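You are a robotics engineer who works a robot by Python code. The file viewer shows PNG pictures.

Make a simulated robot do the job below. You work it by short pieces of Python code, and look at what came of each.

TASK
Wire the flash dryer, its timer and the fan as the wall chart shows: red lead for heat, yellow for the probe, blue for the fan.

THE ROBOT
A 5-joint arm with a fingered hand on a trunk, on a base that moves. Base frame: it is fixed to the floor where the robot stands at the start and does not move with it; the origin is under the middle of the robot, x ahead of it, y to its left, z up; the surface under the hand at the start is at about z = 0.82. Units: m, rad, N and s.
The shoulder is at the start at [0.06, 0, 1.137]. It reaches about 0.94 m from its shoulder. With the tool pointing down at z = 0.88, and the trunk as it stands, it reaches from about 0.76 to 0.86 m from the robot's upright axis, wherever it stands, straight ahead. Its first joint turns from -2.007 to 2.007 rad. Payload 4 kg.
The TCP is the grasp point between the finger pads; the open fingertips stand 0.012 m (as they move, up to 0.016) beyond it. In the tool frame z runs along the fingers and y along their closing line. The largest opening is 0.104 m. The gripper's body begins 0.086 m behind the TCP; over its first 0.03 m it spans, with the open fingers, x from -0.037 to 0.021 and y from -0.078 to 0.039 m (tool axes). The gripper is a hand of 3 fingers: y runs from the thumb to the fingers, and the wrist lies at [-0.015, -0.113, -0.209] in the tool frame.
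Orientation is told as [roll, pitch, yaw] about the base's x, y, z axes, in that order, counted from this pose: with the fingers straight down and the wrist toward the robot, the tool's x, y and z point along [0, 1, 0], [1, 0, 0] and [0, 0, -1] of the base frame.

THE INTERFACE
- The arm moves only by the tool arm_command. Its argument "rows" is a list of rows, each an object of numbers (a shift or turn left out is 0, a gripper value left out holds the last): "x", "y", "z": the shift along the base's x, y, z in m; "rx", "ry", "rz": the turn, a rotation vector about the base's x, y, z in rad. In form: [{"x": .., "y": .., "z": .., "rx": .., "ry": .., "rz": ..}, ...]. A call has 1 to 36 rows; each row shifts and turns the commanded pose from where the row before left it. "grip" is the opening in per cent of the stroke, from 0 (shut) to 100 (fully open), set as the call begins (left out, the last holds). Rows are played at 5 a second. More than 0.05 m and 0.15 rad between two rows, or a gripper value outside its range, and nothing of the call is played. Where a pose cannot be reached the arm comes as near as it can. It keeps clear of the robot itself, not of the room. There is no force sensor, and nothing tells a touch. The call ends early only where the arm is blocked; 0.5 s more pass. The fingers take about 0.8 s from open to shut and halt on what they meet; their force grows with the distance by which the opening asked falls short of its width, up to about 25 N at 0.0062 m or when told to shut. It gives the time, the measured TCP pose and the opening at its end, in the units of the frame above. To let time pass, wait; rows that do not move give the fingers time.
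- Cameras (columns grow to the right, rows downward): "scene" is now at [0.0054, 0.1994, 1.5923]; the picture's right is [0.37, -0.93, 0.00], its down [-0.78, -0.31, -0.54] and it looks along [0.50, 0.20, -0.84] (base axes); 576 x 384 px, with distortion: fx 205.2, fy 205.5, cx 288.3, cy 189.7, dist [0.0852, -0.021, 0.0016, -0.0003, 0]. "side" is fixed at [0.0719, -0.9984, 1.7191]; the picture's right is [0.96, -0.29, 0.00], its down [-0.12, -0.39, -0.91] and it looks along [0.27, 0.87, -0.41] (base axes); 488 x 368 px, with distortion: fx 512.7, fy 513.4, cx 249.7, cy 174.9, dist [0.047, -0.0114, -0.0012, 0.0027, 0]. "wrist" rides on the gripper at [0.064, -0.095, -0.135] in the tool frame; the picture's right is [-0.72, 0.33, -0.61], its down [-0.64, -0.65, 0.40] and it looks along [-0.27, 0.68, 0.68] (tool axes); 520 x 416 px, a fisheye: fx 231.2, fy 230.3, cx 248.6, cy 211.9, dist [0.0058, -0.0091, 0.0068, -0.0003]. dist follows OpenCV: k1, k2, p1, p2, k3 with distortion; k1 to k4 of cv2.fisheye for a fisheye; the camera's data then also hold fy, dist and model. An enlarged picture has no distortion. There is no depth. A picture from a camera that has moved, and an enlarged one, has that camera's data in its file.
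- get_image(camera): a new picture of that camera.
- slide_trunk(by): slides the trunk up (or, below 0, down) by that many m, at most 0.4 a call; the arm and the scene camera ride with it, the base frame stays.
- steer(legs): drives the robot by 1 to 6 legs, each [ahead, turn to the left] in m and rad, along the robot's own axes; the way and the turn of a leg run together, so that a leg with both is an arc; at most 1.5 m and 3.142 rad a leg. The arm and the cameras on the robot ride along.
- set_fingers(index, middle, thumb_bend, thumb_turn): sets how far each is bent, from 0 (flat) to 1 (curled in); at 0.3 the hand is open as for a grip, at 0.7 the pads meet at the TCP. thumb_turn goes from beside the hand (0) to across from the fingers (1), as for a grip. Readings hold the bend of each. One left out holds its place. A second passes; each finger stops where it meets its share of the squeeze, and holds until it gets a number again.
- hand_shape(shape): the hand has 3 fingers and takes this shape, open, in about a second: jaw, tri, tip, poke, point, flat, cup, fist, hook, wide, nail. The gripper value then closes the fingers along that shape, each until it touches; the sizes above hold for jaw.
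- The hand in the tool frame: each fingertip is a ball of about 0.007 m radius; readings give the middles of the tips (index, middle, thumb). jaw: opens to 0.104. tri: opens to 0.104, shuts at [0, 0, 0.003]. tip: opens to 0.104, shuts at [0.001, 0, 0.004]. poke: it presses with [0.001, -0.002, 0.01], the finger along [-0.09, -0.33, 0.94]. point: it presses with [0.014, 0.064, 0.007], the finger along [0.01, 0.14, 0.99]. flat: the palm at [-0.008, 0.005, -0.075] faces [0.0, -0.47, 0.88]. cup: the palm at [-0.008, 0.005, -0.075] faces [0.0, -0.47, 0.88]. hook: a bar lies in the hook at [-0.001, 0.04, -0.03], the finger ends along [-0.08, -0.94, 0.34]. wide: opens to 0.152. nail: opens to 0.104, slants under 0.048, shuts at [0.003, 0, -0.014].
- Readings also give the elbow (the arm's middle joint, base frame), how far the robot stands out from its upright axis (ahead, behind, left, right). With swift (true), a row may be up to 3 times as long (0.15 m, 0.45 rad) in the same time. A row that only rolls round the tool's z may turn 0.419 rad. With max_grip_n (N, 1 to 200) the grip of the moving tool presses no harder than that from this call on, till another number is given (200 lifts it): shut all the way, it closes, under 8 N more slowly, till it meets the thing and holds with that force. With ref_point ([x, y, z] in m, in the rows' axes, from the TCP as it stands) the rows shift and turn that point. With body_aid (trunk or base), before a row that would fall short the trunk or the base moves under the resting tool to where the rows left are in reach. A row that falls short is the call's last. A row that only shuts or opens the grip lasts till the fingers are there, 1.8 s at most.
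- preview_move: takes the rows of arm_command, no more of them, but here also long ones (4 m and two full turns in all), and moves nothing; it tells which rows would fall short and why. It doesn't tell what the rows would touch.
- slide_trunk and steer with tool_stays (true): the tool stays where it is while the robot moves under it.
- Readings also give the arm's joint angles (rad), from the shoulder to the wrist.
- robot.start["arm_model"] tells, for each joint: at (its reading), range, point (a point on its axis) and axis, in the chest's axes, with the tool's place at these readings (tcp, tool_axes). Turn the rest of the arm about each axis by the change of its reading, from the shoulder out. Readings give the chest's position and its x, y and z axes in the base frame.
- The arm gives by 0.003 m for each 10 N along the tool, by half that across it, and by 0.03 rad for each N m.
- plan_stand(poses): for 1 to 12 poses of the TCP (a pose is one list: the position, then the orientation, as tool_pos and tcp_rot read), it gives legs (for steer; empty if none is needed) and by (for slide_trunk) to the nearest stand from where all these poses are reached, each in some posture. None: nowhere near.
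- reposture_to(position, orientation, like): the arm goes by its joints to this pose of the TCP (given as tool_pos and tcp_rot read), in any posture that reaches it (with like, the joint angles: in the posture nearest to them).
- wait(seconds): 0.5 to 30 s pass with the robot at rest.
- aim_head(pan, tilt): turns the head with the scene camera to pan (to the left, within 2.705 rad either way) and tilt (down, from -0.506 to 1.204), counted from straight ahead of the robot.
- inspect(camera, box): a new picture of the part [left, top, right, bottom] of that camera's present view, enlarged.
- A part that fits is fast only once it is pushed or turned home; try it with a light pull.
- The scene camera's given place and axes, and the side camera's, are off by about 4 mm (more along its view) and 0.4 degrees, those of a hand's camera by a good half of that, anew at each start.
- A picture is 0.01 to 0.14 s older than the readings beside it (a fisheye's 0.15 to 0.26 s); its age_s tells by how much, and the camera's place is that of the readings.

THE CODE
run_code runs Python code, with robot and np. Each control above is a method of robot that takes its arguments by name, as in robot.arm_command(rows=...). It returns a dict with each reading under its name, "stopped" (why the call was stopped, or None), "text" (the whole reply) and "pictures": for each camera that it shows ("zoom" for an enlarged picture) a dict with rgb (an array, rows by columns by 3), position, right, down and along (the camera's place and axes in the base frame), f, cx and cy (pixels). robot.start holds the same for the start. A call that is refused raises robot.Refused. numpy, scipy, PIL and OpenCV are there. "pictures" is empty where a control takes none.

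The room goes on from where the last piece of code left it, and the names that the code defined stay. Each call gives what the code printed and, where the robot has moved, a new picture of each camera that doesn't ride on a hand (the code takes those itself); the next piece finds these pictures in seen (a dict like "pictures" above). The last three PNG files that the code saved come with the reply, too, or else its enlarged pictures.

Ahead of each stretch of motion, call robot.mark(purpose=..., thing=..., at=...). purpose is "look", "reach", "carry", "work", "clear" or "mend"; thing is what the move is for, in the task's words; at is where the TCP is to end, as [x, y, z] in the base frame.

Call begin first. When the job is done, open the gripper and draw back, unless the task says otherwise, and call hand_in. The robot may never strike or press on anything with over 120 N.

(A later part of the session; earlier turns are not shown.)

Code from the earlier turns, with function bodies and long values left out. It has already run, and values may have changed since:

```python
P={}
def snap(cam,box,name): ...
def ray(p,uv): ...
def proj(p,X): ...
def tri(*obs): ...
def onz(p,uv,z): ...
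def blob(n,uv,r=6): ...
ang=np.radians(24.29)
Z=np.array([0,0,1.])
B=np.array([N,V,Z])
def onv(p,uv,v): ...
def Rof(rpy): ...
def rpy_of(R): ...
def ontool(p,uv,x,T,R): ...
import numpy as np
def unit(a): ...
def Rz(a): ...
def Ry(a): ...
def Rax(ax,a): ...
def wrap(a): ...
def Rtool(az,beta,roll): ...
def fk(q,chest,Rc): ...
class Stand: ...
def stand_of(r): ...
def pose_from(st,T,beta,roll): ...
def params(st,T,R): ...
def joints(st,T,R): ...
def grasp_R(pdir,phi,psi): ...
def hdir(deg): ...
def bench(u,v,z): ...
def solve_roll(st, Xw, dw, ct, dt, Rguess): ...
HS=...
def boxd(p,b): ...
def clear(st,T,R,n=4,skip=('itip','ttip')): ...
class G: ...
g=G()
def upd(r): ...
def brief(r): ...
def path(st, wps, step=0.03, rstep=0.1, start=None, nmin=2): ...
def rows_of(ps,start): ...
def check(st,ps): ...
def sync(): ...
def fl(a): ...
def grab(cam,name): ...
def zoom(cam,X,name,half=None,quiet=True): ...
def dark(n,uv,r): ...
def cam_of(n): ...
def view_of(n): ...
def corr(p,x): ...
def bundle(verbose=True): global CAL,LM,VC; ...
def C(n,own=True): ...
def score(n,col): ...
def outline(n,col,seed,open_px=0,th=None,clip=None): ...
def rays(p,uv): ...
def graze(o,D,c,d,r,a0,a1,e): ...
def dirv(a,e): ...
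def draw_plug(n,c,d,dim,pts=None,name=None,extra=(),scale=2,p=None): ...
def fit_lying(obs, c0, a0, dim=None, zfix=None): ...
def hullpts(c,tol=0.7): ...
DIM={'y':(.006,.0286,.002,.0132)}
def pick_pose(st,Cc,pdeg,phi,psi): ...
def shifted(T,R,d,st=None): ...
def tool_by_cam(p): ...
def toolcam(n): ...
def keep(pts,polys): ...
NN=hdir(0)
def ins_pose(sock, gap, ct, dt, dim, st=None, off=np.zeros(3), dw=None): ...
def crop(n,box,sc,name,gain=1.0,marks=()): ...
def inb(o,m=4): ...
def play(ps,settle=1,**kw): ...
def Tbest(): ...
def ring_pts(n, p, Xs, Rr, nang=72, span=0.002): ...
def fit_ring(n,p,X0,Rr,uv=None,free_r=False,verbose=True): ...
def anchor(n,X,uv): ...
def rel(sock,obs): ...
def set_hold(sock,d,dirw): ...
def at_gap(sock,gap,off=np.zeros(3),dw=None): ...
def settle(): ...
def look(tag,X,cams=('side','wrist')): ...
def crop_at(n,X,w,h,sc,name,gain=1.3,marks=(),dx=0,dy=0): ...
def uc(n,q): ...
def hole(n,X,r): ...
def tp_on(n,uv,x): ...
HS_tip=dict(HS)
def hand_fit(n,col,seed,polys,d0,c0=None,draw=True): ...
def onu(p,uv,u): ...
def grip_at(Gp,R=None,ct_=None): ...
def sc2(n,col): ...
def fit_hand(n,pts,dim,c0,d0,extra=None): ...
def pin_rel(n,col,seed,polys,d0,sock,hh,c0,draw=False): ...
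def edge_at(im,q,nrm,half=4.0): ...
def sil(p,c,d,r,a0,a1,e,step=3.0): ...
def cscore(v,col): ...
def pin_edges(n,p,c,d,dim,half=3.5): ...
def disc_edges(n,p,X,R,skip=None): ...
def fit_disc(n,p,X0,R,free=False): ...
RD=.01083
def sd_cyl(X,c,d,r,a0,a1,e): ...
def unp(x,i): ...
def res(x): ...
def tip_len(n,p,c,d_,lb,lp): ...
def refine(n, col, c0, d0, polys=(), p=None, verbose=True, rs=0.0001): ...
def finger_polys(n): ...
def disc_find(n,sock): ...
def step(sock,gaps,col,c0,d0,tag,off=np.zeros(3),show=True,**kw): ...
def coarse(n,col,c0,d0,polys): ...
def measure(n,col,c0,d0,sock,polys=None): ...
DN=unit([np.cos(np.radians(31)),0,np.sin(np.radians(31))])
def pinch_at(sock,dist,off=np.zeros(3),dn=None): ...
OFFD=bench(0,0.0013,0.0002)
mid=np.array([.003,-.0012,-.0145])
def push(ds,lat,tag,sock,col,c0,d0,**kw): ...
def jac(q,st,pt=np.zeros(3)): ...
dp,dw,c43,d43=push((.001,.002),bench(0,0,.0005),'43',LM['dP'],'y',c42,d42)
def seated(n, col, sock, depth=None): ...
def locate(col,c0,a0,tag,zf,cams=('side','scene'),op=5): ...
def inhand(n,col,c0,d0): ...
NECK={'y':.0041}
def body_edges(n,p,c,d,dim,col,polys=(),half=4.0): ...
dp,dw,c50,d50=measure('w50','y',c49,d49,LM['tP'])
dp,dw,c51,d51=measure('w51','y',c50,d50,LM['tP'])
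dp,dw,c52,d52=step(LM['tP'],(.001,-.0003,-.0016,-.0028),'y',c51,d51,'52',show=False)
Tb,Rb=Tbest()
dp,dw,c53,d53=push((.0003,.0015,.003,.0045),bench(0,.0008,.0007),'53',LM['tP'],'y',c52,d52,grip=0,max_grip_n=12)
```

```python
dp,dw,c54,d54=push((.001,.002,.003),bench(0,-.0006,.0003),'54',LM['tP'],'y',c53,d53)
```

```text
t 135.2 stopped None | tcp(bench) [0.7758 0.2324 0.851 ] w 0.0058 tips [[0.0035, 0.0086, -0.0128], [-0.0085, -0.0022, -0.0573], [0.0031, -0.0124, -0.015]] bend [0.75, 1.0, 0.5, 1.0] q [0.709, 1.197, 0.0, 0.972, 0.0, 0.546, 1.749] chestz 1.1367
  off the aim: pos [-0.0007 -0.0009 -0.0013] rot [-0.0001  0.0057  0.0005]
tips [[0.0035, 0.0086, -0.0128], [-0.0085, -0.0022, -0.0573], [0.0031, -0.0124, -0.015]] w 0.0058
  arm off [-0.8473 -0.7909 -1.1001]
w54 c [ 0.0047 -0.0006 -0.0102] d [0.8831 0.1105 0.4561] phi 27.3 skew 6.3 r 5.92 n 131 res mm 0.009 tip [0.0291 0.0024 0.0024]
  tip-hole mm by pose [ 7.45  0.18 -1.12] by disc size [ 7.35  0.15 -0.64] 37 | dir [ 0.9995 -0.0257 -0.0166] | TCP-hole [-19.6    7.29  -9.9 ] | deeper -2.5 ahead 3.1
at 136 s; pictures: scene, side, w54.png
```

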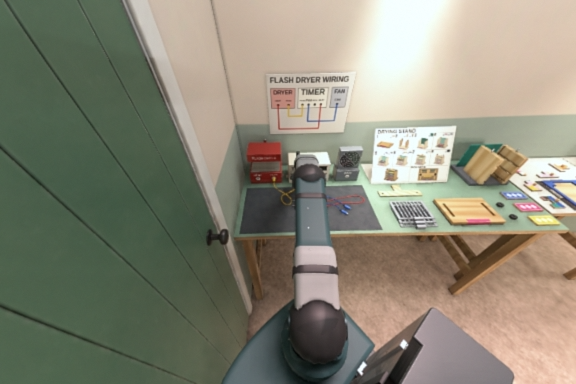

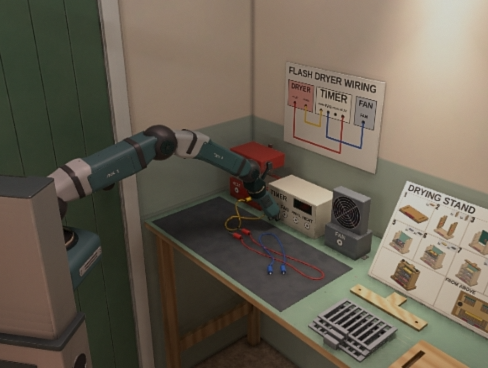

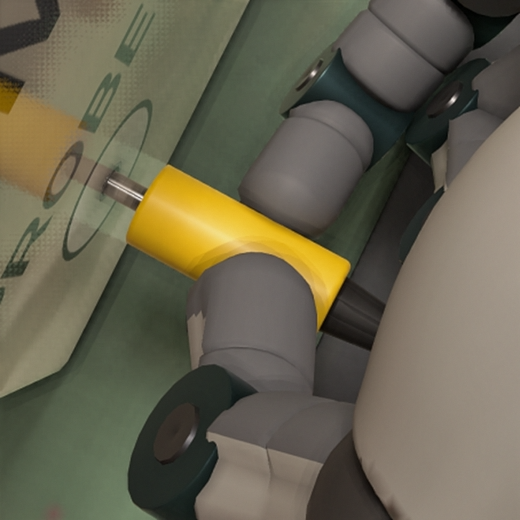

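```python
T1,R1=shifted(g.Tc,g.Rc,.0014*NN)
play([(T1,R1)],settle=1)
Tn,Rn=shifted(g.Tc,g.Rc,-(.0139-.003+.0065+.0008)*NN+bench(0,0.0003,-.0048));print(clear(g.st,Tn,Rn,3))
play([(g.Tc,g.Rc)]*2+path(g.st,[(Tn,Rn)],step=.007,rstep=.03),settle=0,grip=20);settle()
zoom('wrist',LM['tP']-.022*NN,'w55',half=48);print(g.r['fingertips'])
Tq,Rq=tool_by_cam(P['w55'])
c0=Rq.T@(LM['tP']+OFFD-(.0053+.0139)*NN-.001*Z-Tq)
dp,dw,c55,d55=measure('w55','y',c0,Rq.T@dirv(0,4),LM['tP'])
neck=c55-d55*(DIM['y'][1]/2+.0065);dv=g.R@(neck-mid);print('to the neck',B@dv*1000)
```

```text
t 136.2 stopped None | tcp(bench) [0.7768 0.2317 0.8519] w 0.0057 tips [[0.0035, 0.0086, -0.0128], [-0.0085, -0.0022, -0.0573], [0.0022, -0.0114, -0.0161]] bend [0.75, 1.0, 0.5, 1.0] q [0.71, 1.201, 0.0, 0.963, 0.0, 0.552, 1.749] chestz 1.1367
  off the aim: pos [-0.0012 -0.0017 -0.0004] rot [-0.002   0.0048 -0.0012]
[(0.0121, 'iPIP', 'table'), (0.0153, 'mPIP', 'table'), (0.0159, 'iDIP', 'table')]
t 138.4 stopped None | tcp(bench) [0.7603 0.2332 0.8471] w 0.0213 tips [[0.0023, 0.0182, -0.0139], [-0.0089, -0.0047, -0.0479], [0.0025, -0.0188, -0.0149]] bend [0.72, 0.93, 0.5, 1.0] q [0.709, 1.15, 0.0, 1.084, 0.0, 0.48, 1.747] chestz 1.1367
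  off the aim: pos [ 0.0006 -0.0005 -0.0004] rot [-0.0026 -0.0001 -0.    ]
[[0.0023, 0.0182, -0.0139], [-0.0089, -0.0047, -0.0479], [0.0025, -0.0188, -0.0149]]
w55 c [ 0.0202 -0.001  -0.0062] d [0.8862 0.1143 0.449 ] phi 26.9 skew 6.6 r 5.89 n 173 res mm 0.012 tip [0.0447 0.0022 0.0062]
  tip-hole mm by pose [ 8.06  0.09 -0.47] by disc size [ 8.14  0.11 -0.7 ] 53 | dir [ 0.9994 -0.0319 -0.0132] | TCP-hole [-34.52   8.31 -13.21] | deeper 0.7 ahead 19.4
to the neck [-1.3538  1.3244  1.5395]
at 139 s; pictures: scene, side, w55.png
```

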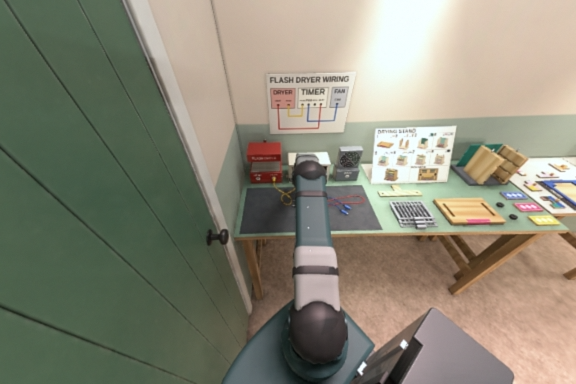

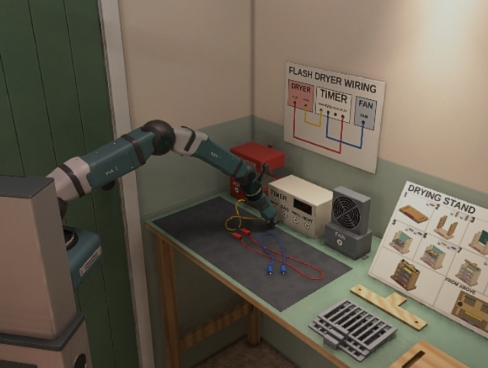

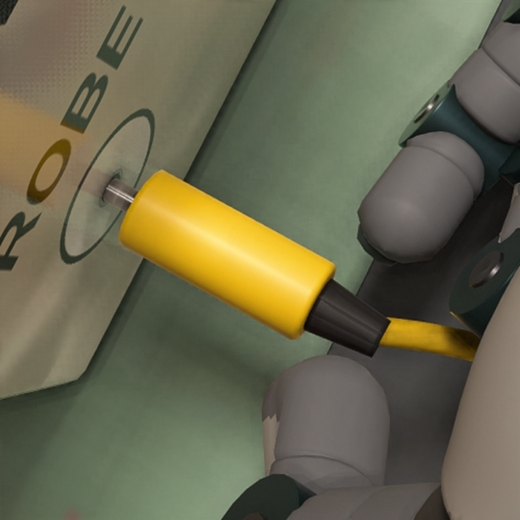

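```python
play([shifted(g.Tc,g.Rc,dv)],settle=0)
r=upd(robot.arm_command(rows=[{}],grip=0,max_grip_n=11));brief(r)
def push2(ds,lat,tag,sock,col,**kw):
    T_,R_=g.Tc.copy(),g.Rc.copy();m=np.array([.003,-.002,-.0145])
    ps=[solve_roll(g.st,T_+R_@m+x*NN+lat*x/ds[-1],R_@DN,m,DN,R_) for x in ds]
    play(ps,settle=0,**kw);settle();zoom('wrist',sock-.022*NN,'w'+tag,half=46);print('tips',g.r['fingertips'],'w',g.r['gripper_width'])
    Tb,Rb=Tbest();g.off=Tb-g.Tc;print('  arm off',B@g.off*1000)
def track(n,col,c0,d0,sock):
    c,d_,pts=refine(n,col,c0,d0,finger_polys(n),verbose=False);Tq,Rq=tool_by_cam(P[n]);p=C(n,False);o_,dd=ray(p,disc_find(n,sock));X0=o_+dd*((sock-o_)@dd);Xs,_,_=fit_disc(n,p,X0,RD)
    fr=Tq+Rq@(c+d_*DIM[col][1]/2);print(n,'front face - panel mm',(B@(fr-Xs)*1000).round(2),'dir',B@Rq@d_,'pts',len(pts),'TCP-hole',(B@(Tq-Xs)*1000).round(2));return c,d_
push2((.002,.004,.006,.008),bench(0,0,.0025),'56',LM['tP'],'y')
c56,d56=track('w56','y',c55-g.R.T@dv,d55,LM['tP'])
```

```text
t 139.4 stopped None | tcp(bench) [0.7586 0.2345 0.8493] w 0.0213 tips [[0.0023, 0.0182, -0.0139], [-0.0089, -0.0047, -0.0479], [0.0025, -0.0188, -0.0149]] bend [0.72, 0.93, 0.5, 1.0] q [0.707, 1.143, 0.0, 1.091, 0.0, 0.48, 1.749] chestz 1.1367
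  off the aim: pos [ 0.0003 -0.0005  0.0002] rot [-0.0028  0.003  -0.0003]
t 141.3 stopped None | tcp(bench) [0.7581 0.2344 0.8489] w 0.0029 tips [[0.0035, 0.0062, -0.0142], [-0.0096, -0.0032, -0.0557], [0.0032, -0.0124, -0.0165]] bend [0.76, 0.98, 0.5, 1.0] q [0.707, 1.141, 0.0, 1.094, 0.0, 0.476, 1.749] chestz 1.1367
t 142.5 stopped None | tcp(bench) [0.7633 0.2326 0.8483] w 0.0014 tips [[0.0068, 0.0067, -0.0129], [-0.0085, -0.0031, -0.0576], [0.004, -0.0104, -0.0159]] bend [0.76, 1.0, 0.5, 1.0] q [0.709, 1.162, 0.0, 1.052, 0.0, 0.506, 1.751] chestz 1.1367
  off the aim: pos [-0.0031 -0.0024 -0.0033] rot [ 0.0005  0.0081 -0.0036]
tips [[0.0068, 0.0067, -0.0129], [-0.0085, -0.0031, -0.0576], [0.004, -0.0104, -0.0159]] w 0.0014
  arm off [-3.0834 -1.9963 -3.4764]
w56 front face - panel mm [-0.91  0.32 -3.02] dir [ 0.9996 -0.0047 -0.0264] pts 143 TCP-hole [-32.23   8.53 -12.18]
at 143 s; pictures: scene, side, w56.png
```

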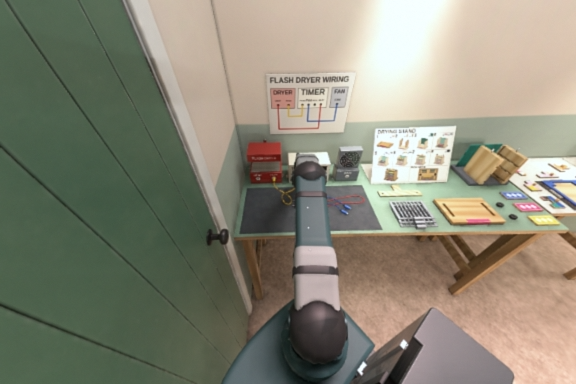

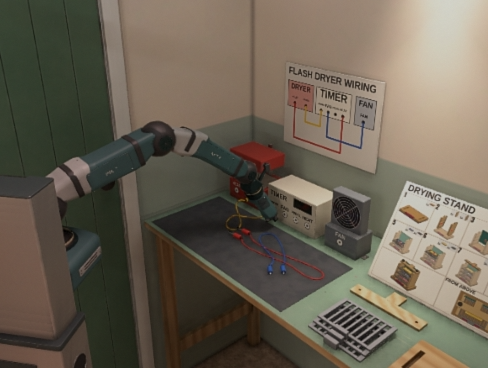

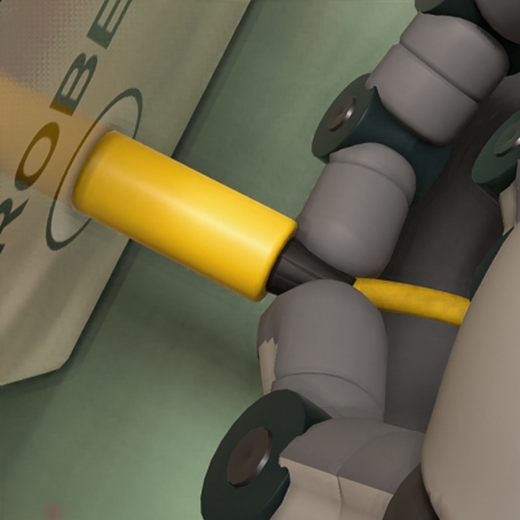

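```python
def gap_of(n,col,c0,d0,sock):
    # the pin is in the hole: slide the fit along the line of sight until it lies on the socket's axis
    c,d_,pts=refine(n,col,c0,d0,finger_polys(n),verbose=False);Tq,Rq=tool_by_cam(P[n]);p=C(n,False);o_,dd=ray(p,disc_find(n,sock));X0=o_+dd*((sock-o_)@dd);Xs,_,_=fit_disc(n,p,X0,RD)
    fr=Tq+Rq@(c+d_*DIM[col][1]/2);o=p['position'];f2=o+(fr-o)*(Xs[2]-o[2])/(fr[2]-o[2])
    print(n,'front face - panel mm',(B@(f2-Xs)*1000).round(2),'(free fit z',round((fr-Xs)[2]*1000,1),') dir',B@Rq@d_,'pts',len(pts),'TCP-hole',(B@(Tq-Xs)*1000).round(2));return c,d_
gap_of('w45','y',c43,d43,LM['dP']);gap_of('w56','y',c56,d56,LM['tP'])
push2((.0014,.0028,.004),bench(0,.0005,.001),'57',LM['tP'],'y')
c57,d57=gap_of('w57','y',c56,d56,LM['tP'])
```

```text
w45 front face - panel mm [-1.32 -0.15  0.  ] (free fit z 0.7 ) dir [0.9984 0.0218 0.0528] pts 157 TCP-hole [-30.88   8.14 -11.35]
w56 front face - panel mm [-1.76  0.14  0.  ] (free fit z -1.4 ) dir [ 0.9996 -0.0046 -0.0281] pts 141 TCP-hole [-32.23   8.53 -12.18]
t 143.8 stopped None | tcp(bench) [0.7637 0.2325 0.848 ] w 0.0017 tips [[0.0058, 0.0051, -0.0142], [-0.0085, -0.0031, -0.0576], [0.0039, -0.0105, -0.0158]] bend [0.76, 1.0, 0.5, 1.0] q [0.709, 1.169, 0.0, 1.042, 0.0, 0.515, 1.752] chestz 1.1362
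  off the aim: pos [-0.0067 -0.0029 -0.0046] rot [ 0.0006  0.0121 -0.0026]
tips [[0.0058, 0.0051, -0.0142], [-0.0085, -0.0031, -0.0576], [0.0039, -0.0105, -0.0158]] w 0.0017
  arm off [-7.4029 -2.4855 -5.0562]
w57 front face - panel mm [-1.3   0.11  0.  ] (free fit z -9.0 ) dir [ 0.9988 -0.0003  0.0485] pts 162 TCP-hole [-31.74   8.28 -13.01]
at 144 s; pictures: scene, side, w57.png
```

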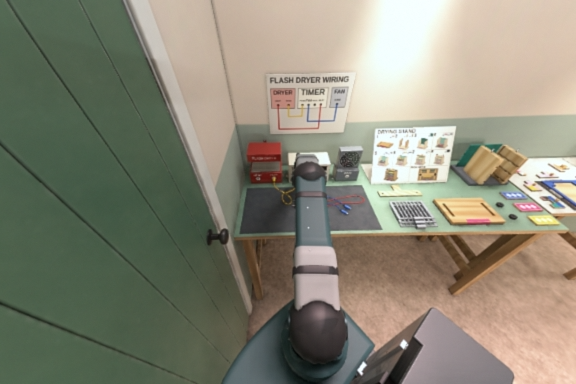

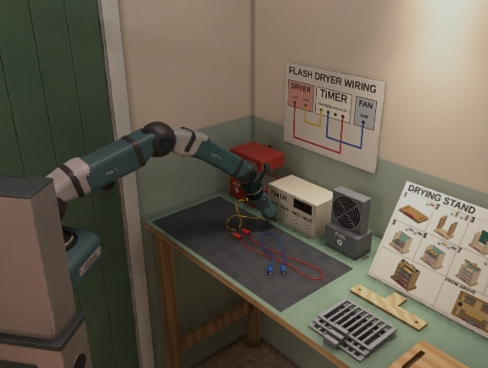

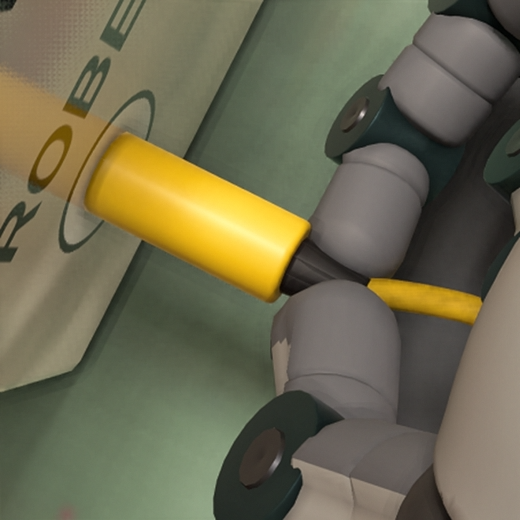

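```python
def pull(tag,sock,col,c0,d0):
    T_,R_=g.Tc.copy(),g.Rc.copy();off=B@g.off;lat=bench(0,off[1]*.65,off[2]*.85)
    play([shifted(T_,R_,off[0]*.5*NN+lat*.5),shifted(T_,R_,off[0]*NN+lat),shifted(T_,R_,(off[0]-.0015)*NN+lat),shifted(T_,R_,(off[0]-.003)*NN+lat)],settle=0,grip=0,max_grip_n=7);settle()
    zoom('wrist',sock-.022*NN,'w'+tag,half=46);Tb,Rb=Tbest();print('  arm off',B@(Tb-g.Tc)*1000)
    return gap_of('w'+tag,col,c0,d0,sock)
robot.mark(purpose='work',thing='light pull on the yellow plug in the timer',at=fl(g.T-.002*NN))
c58,d58=pull('58',LM['tP'],'y',c56,d56)
crop_at('w58',LM['tP'],200,200,4,'k58w',1.1,dx=20);crop_at('w45',LM['dP'],200,200,4,'k45w',1.1,dx=20)
```

```text
t 145.5 stopped None | tcp(bench) [0.7625 0.2337 0.8492] w 0.0004 tips [[0.0042, 0.0047, -0.0131], [-0.0085, -0.0031, -0.0576], [0.0026, -0.0111, -0.015]] bend [0.76, 1.0, 0.5, 1.0] q [0.71, 1.154, 0.0, 1.072, 0.0, 0.487, 1.751] chestz 1.1378
  off the aim: pos [ 0.0026 -0.0002  0.0009] rot [-0.0011  0.0015 -0.0026]
  arm off [ 2.7032 -0.9522  0.815 ]
w58 front face - panel mm [-1.65  0.03  0.  ] (free fit z -2.2 ) dir [ 0.9998  0.0088 -0.0074] pts 143 TCP-hole [-32.25   7.33 -12.82]
k58w crop origin 23 63 scale 4
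k45w crop origin 34 83 scale 4
at 146 s; pictures: scene, side, w58.png, k58w.png, k45w.png
```

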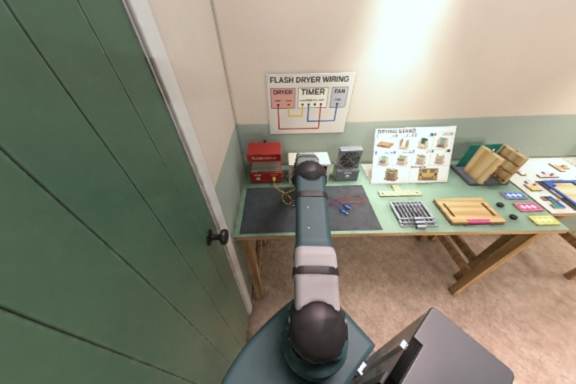

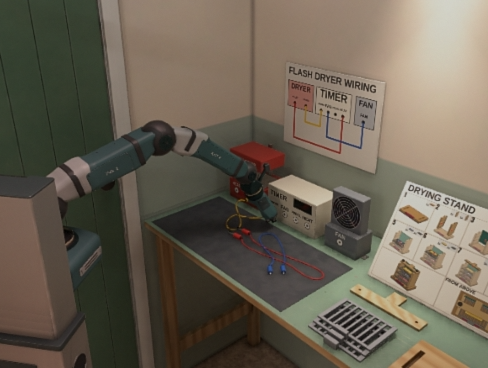

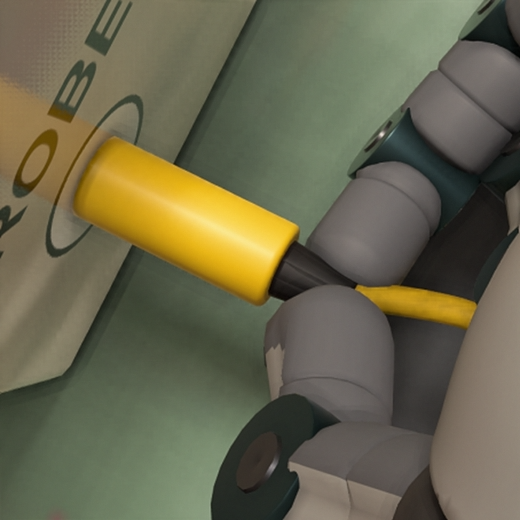

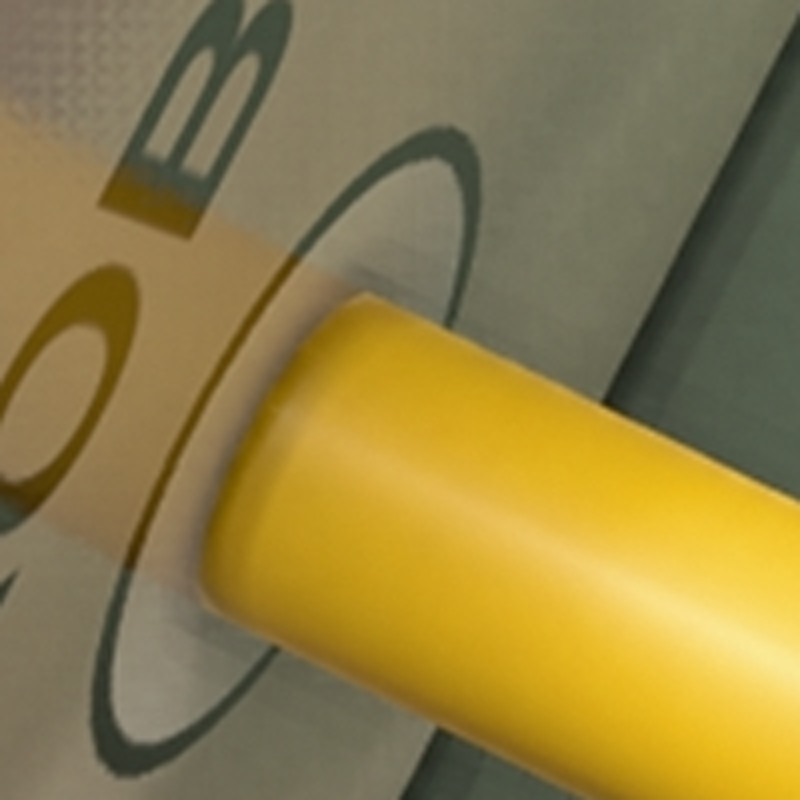

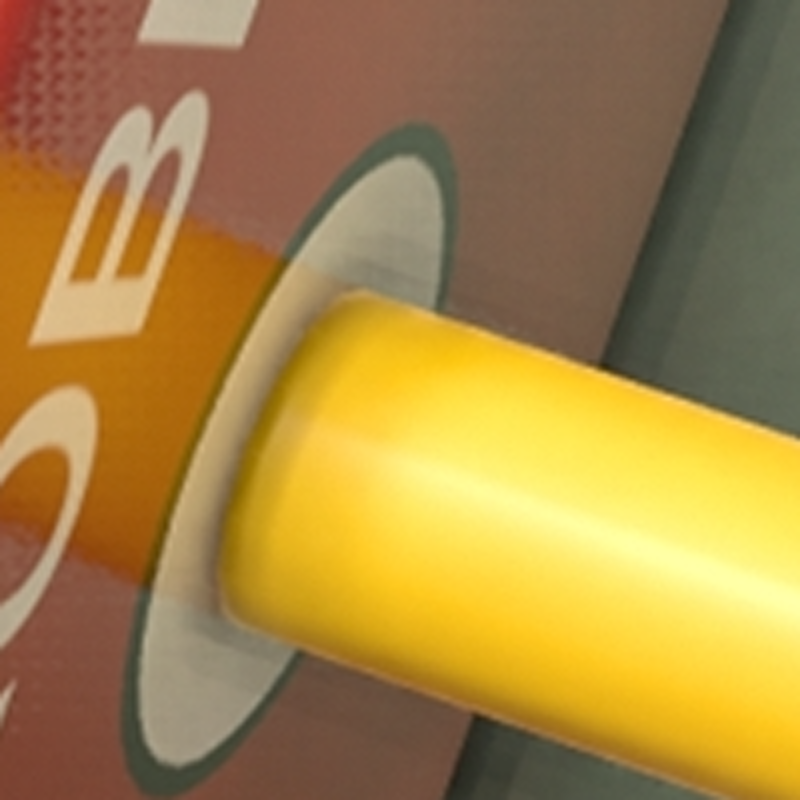

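```python
w1=shifted(g.Tc,g.Rc,-.03*g.Rc[:,2]-.004*NN);w2=shifted(g.Tc,g.Rc,bench(-.10,-.03,.12))
robot.mark(purpose='clear',thing='yellow plug in the timer',at=fl(w2[0]))
ps=path(g.st,[w1,w2],step=.028);check(g.st,ps)
play([(g.Tc,g.Rc)]*2+ps,settle=0,grip=24)
zoom('side',bench(.74,.29,.85),'s59',half=50)
def legs_to(target,h):
    a=B@g.st.c;h0=g.st.h-ang;M=np.array([[np.cos(h0),np.cos(h)],[np.sin(h0),np.sin(h)]]);s=np.linalg.solve(M,np.array(target)-a[:2])
    return [[float(s[0]),0],[0,float(h-h0)],[float(s[1]),0]]
legs=legs_to((0.122,0.005),np.radians(-14));print(legs)
```

```text
8 rows; least clearance (0.0178, 'iPIP', 'table') joint margins [1.1908 0.9771 0.9266 1.5428 1.2496]
t 149.1 stopped None | tcp(bench) [0.6592 0.2006 0.9671] w 0.0243 tips [[0.0015, 0.0201, -0.0125], [-0.0093, -0.0043, -0.0484], [0.0019, -0.0191, -0.015]] bend [0.71, 0.93, 0.5, 1.0] q [0.766, 0.665, 0.0, 1.634, 0.0, 0.417, 1.751] chestz 1.1378
  off the aim: pos [-0.0008 -0.0033 -0.0012] rot [-0.0018  0.0056 -0.0014]
[[-0.19724294577068774, 0], [0, -0.9004505217154922], [0.32025243435455597, 0]]
at 149 s; pictures: scene, side, s59.png
```

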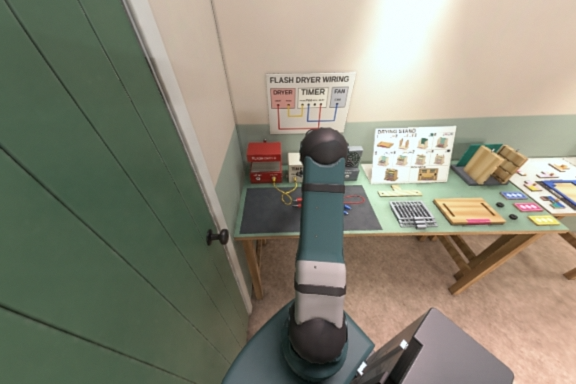

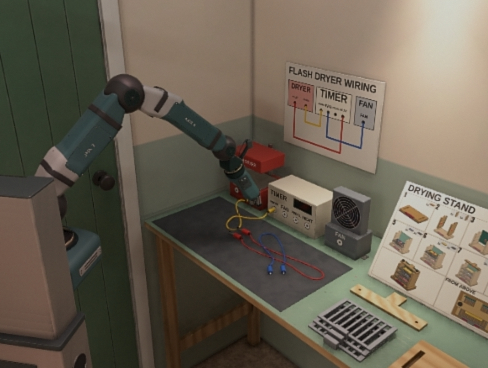

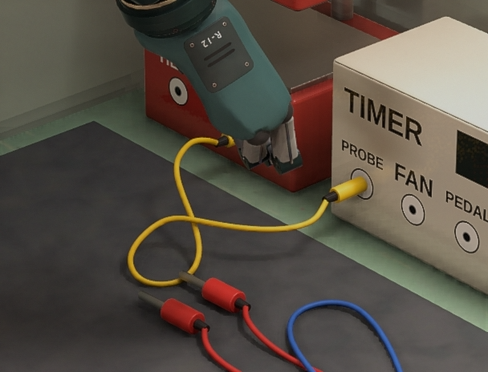

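```python
HS_nail=dict(HS)
HS.update({k:HS_tip[k] for k in ('itip','ttip','iDIP','iPIP','iMCP','tIP')});HS['itip']=((.001,.016,.004),.007);HS['ttip']=((.001,-.016,.003),.007)
HS['iPIP']=((.007,.033,-.034),.010);HS['tIP']=((0,-.028,-.019),.011)
CT=np.array([0.0005,-.0005,0.0036])
S1=Stand(bench(.122,.005,0),ang+np.radians(-14))
for nm,X,pd in (('b1',bench(.588,-.029,.8305),-127),('b2',bench(.557,-.005,.8305),-127),('r1',bench(.648,.211,.8305),93.6),('r2',bench(.607,.208,.8305),93.6)):
    for phi in (30,38):
        T,R,a=pick_pose(S1,X,pd,phi,0);print(nm,phi,round(a,1),joints(S1,T,R)[0],clear(S1,T,R,9,skip=('itip','ttip','iDIP','tIP','mPIP','mDIP','iPIP','mtip','tM'))[:2])
for k in ('tF','fF','tH','dH'):
    for phi in (30,38):
        d_=np.array([np.cos(np.radians(phi)),0,np.sin(np.radians(phi))]);T,R=ins_pose(LM[k],-.012,CT+.003*d_,d_,(.008,.028,.003,.012),st=S1)
        print(k,phi,joints(S1,T,R)[0],'psi',np.degrees(np.arcsin(R[2,1])).round(),clear(S1,T,R,3))
```

```text
b1 30 -121.0 [-0.2886  1.0863  0.      1.3864  0.      1.4759 -2.3771] [(0.0134, 'wrist', 'fantop'), (0.017, 'wrist', 'timer')]
b1 38 -126.4 [-0.2936  1.1693  0.      1.2705  0.      1.592  -2.2273] [(-0.0085, 'wrist', 'timer'), (-0.0001, 'wrist', 'fantop')]
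b2 30 -117.2 [-0.356   1.0211  0.      1.5374  0.      1.3902 -2.3771] [(0.041, 'wrist', 'timer'), (0.0565, 'mMCP', 'table')]
b2 38 -122.5 [-0.3615  1.0989  0.      1.4333  0.      1.4994 -2.2273] [(0.0166, 'wrist', 'timer'), (0.0485, 'mMCP', 'table')]
r1 30 77.5 [-0.6123  0.7799  0.      2.2111  0.     -0.6563  0.7645] [(0.0565, 'mMCP', 'table'), (0.0574, 'iMCP', 'table')]
r1 38 71.6 [-0.6083  0.8257  0.      2.2441  0.     -0.8181  0.9143] [(0.0485, 'mMCP', 'table'), (0.0508, 'palm', 'table')]
r2 30 79.0 [-0.6373  0.7535  0.      2.3306  0.     -0.7495  0.7645] [(0.0565, 'mMCP', 'table'), (0.0574, 'iMCP', 'table')]
r2 38 73.0 [-0.6331  0.8093  0.      2.3592  0.     -0.9169  0.9143] [(0.0485, 'mMCP', 'table'), (0.0508, 'palm', 'table')]
tF 30 [-0.504   0.8163  0.      1.7576  0.      0.1419  2.1889] psi -48.0 [(0.0128, 'iDIP', 'timer'), (0.0177, 'tIP', 'timer'), (0.0202, 'iPIP', 'timer')]
tF 38 [-0.5114  0.8153  0.      1.8388  0.     -0.0472  2.3181] psi -53.0 [(0.0151, 'iDIP', 'timer'), (0.0173, 'mPIP', 'table'), (0.0203, 'tIP', 'timer')]
fF 30 [-0.0762  0.7834  0.      1.8009  0.      0.1404  1.7215] psi -37.0 [(0.0128, 'iDIP', 'fan'), (0.0178, 'tIP', 'fan'), (0.0202, 'iPIP', 'fan')]
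fF 38 [-0.08    0.7778  0.      1.8853  0.     -0.0432  1.8212] psi -38.0 [(0.0151, 'iDIP', 'fan'), (0.0204, 'tIP', 'fan'), (0.0251, 'iPIP', 'fan')]
tH 30 [-0.321   0.7803  0.      1.8206  0.      0.1288  1.9887] psi -43.0 [(0.0128, 'iDIP', 'timer'), (0.0177, 'tIP', 'timer'), (0.0233, 'iPIP', 'timer')]
tH 38 [-0.3271  0.7783  0.      1.9005  0.     -0.0531  2.1052] psi -46.0 [(0.0151, 'iDIP', 'timer'), (0.0203, 'tIP', 'timer'), (0.0213, 'mPIP', 'table')]
dH 30 [-0.8754  1.0593  0.      1.2917  0.      0.2734  2.6041] psi -60.0 [(0.0128, 'iDIP', 'dryer'), (0.0153, 'mPIP', 'table'), (0.0178, 'tIP', 'dryer')]
dH 38 [-0.8842  1.0493  0.      1.4029  0.      0.0297  2.7657] psi -69.0 [(0.0075, 'mPIP', 'table'), (0.0098, 'iPIP', 'table'), (0.0151, 'iDIP', 'dryer')]
at 149 s; pictures: none, as the robot has not moved
```

```python
legs=legs_to((0.122,0.03),np.radians(-14));print(legs)
robot.mark(purpose='reach',thing='blue lead, first plug',at=fl(bench(.588,-.029,.833)))
r=upd(robot.steer(legs=legs));brief(r);print(B@g.st.c,np.degrees(g.st.h-ang),r['stands out'])
upd(robot.aim_head(pan=0.1,tilt=0.98));sync()
zoom('scene',bench(.62,.0,.83),'c60b');zoom('scene',bench(.66,.22,.83),'c60r');zoom('side',bench(.6,.03,.83),'s60b')
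```

```text
[[-0.16628687097129607, 0], [0, -0.9004505217154922], [0.2949727088210138, 0]]
t 154.6 stopped None | tcp(bench) [ 0.5488 -0.5139  0.9677] w 0.0243 tips [[0.0015, 0.0201, -0.0125], [-0.0093, -0.0043, -0.0484], [0.0019, -0.0191, -0.015]] bend [0.71, 0.93, 0.5, 1.0] q [0.766, 0.665, 0.0, 1.632, 0.0, 0.419, 1.751] chestz 1.1379
[0.123  0.0321 1.1379] -14.26343297595566 [0.568, 0.286, 0.326, 0.476]
at 156 s; pictures: scene, side, c60b.png, c60r.png, s60b.png
```

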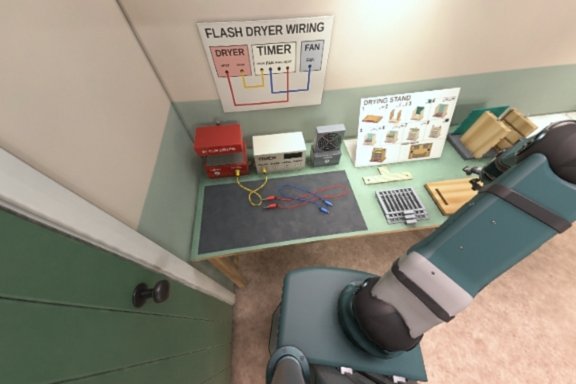

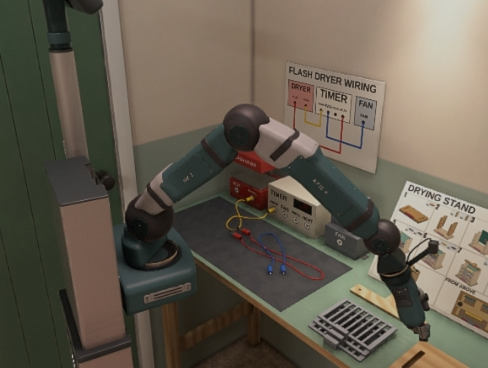

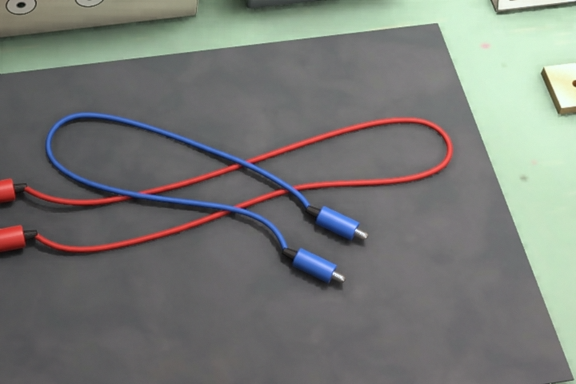

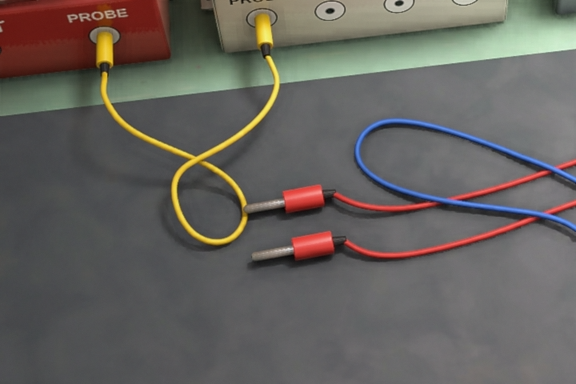

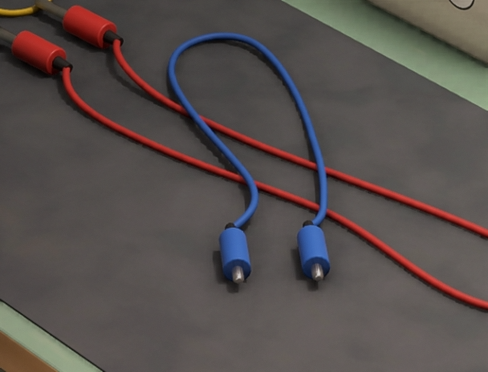

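```python
zoom('scene',bench(.79,.05,.86),'c60s');zoom('side',bench(.63,.2,.83),'s60r')
for k in ('tF','tPed','tH','fF'):
    q=proj(C('c60s'),LM[k]);hq=dark('c60s',q,7);print(k,q,hq,(B@(onu(C('c60s'),hq,.7956)-LM[k])*1000).round(1))
def fit2(col,obs,c0,a0,zf=None):
    ob=[(n,hullpts(outline(n,col,sd,7))) for n,sd in obs];return fit_lying(ob,c0,a0,zfix=zf)
xb1=fit2('b',[('s60b',(313,250)),('c60b',(337,223))],bench(.588,-.029,.83),-127)
xb2=fit2('b',[('s60b',(235,250)),('c60b',(313,266))],bench(.557,-.005,.83),-127)
xr1=fit2('r',[('s60r',tuple(proj(C('s60r'),bench(.648,.211,.832)))),('c60r',(304,199))],bench(.648,.211,.832),93)
xr2=fit2('r',[('s60r',tuple(proj(C('s60r'),bench(.607,.208,.832)))),('c60r',(313,245))],bench(.607,.208,.832),93)
for x,q in ((xb1,(366,237)),(xb2,(343,280))): print('blue tip',np.linalg.norm(onz(C('c60b'),q,x[2])-x[:3])-x[6]/2)
for x,q in ((xr1,(244,210)),(xr2,(250,257))): print('red tip',np.linalg.norm(onz(C('c60r'),q,x[2])-x[:3])-x[6]/2)
pts=[(308,207),(290,188),(245,165),(190,143),(130,123),(90,116),(65,120),(50,140),(52,160),(75,180),(120,193),(180,202),(230,208),(262,218),(280,235),(286,249)]
Q=np.array([onz(C('c60b'),q,.825) for q in pts]);print('blue cable',np.linalg.norm(np.diff(Q,axis=0),axis=1).sum())
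```

```text
tF [133.7245 201.0679] (np.float64(133.16511700722873), np.float64(201.57650326041085)) [ 0.   0.5 -0.6]
tPed [202.7413 193.3179] (np.float64(202.2497029513519), np.float64(193.803487016788)) [ 0.   0.4 -0.6]
tH [270.099 185.732] (np.float64(269.47634641969995), np.float64(186.20945968127288)) [ 0.   0.5 -0.6]
fF [444.8597 166.1858] (np.float64(444.2107536505), np.float64(166.54820620639785)) [ 0.1  0.4 -0.5]
fit [ 0.5834 -0.0283  0.8377] [-90.8865 -45.7708   0.0069   0.0344] med res mm 0.40009053377097326
fit [ 0.5569 -0.0063  0.8293] [-127.273    -3.8067    0.0067    0.0288] med res mm 0.15222058451968223
fit [0.6474 0.2099 0.8317] [93.7578 -0.4409  0.0078  0.0286] med res mm 0.2156271592627919
fit [0.6077 0.2071 0.8314] [93.9592  0.16    0.0079  0.0286] med res mm 0.12823321802234253
blue tip 0.005716218918453336
blue tip 0.008477047429333076
red tip 0.02919238743925066
red tip 0.030555857715329975
blue cable 0.435160494522079
at 156 s; pictures: c60s.png, s60r.png
```

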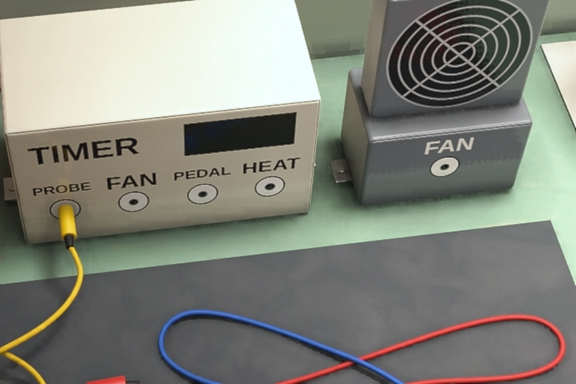

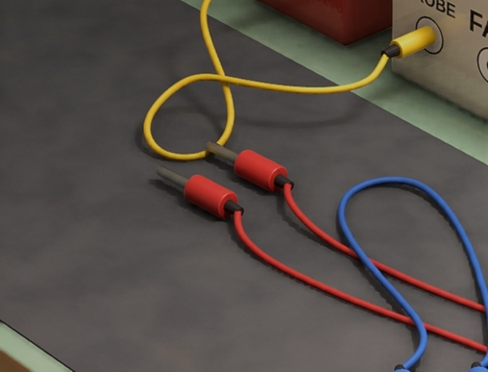

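```python
for k in LM: LM[k]=LM[k].copy()
ob=[('s60b',hullpts(outline('s60b','b',(313,245),11))),('c60b',hullpts(outline('c60b','b',(337,223),9)))];xb1=fit_lying(ob,bench(.588,-.029,.829),-127,zfix=.829)
ob=[('s60b',hullpts(outline('s60b','b',(235,247),11))),('c60b',hullpts(outline('c60b','b',(313,266),9)))];xb2=fit_lying(ob,bench(.557,-.006,.829),-127,zfix=.829)
DIM['b']=(.0068,.0279,.00275,.0092);DIM['r']=(.0079,.0279,.0032,.030);NECK.update(b=.0046,r=.0052)
Cg=xb2[:3]-.003*hdir(-122);Cg[2]=.8300
for phi in (25,28,30,32):
    T,R,a=pick_pose(g.st,Cg,xb2[3],phi,1);print(phi,round(a,1),joints(g.st,T,R)[0],clear(g.st,T,R,9,skip=('itip','ttip','iDIP','tIP','mPIP','mDIP','iPIP','mtip','tM'))[:2])
Tg,Rg,a=pick_pose(g.st,Cg,xb2[3],30,1)
_,b0,r0,_=params(g.st,g.Tc,g.Rc);_,b1,r1,_=params(g.st,Tg,Rg);print(b0,r0,b1,r1)
Tv=bench(.56,-.16,.95)
ps=path(g.st,[(Tv,pose_from(g.st,Tv,b0+.55*(b1-b0),r0+.72*(r1-r0))),shifted(Tg,Rg,bench(0,-.006,.06)),shifted(Tg,Rg,.022*Z)],step=.035,rstep=.145);check(g.st,ps)
print(robot.preview_move(rows=rows_of(ps[:36],(g.Tc,g.Rc)))['text'])
```

```text
fit [ 0.588  -0.0309  0.829 ] [-127.3732   -3.1824    0.0068    0.0288] med res mm 0.1611197162190289
fit [ 0.5571 -0.0064  0.829 ] [-127.2512   -3.7724    0.0067    0.0288] med res mm 0.11963649290456374
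25 -116.6 [-0.2873  0.9934  0.      1.5723  0.      1.3527 -2.4948] [(0.0478, 'wrist', 'timer'), (0.0565, 'wrist', 'fantop')]
28 -119.0 [-0.2906  1.0186  0.      1.5381  0.      1.3879 -2.431 ] [(0.0395, 'wrist', 'timer'), (0.0519, 'wrist', 'fantop')]
30 -120.5 [-0.2925  1.0363  0.      1.5142  0.      1.4127 -2.3903] [(0.0337, 'wrist', 'timer'), (0.0489, 'wrist', 'fantop')]
32 -122.0 [-0.2942  1.0548  0.      1.4894  0.      1.4385 -2.3511] [(0.0277, 'wrist', 'timer'), (0.0458, 'wrist', 'fantop')]
2.7164475303292144 1.7505622734452464 3.9631847487179988 -2.390301565773741
60 rows; least clearance (0.0371, 'iDIP', 'table') joint margins [1.1897 0.8903 0.8249 0.5044 0.6117]
every row is in reach
fingertips at the last pose, as now bent (base frame): [[0.575, 0.117, 0.946], [0.597, 0.118, 0.984], [0.576, 0.088, 0.973]]
at 156 s; pictures: scene, side
```

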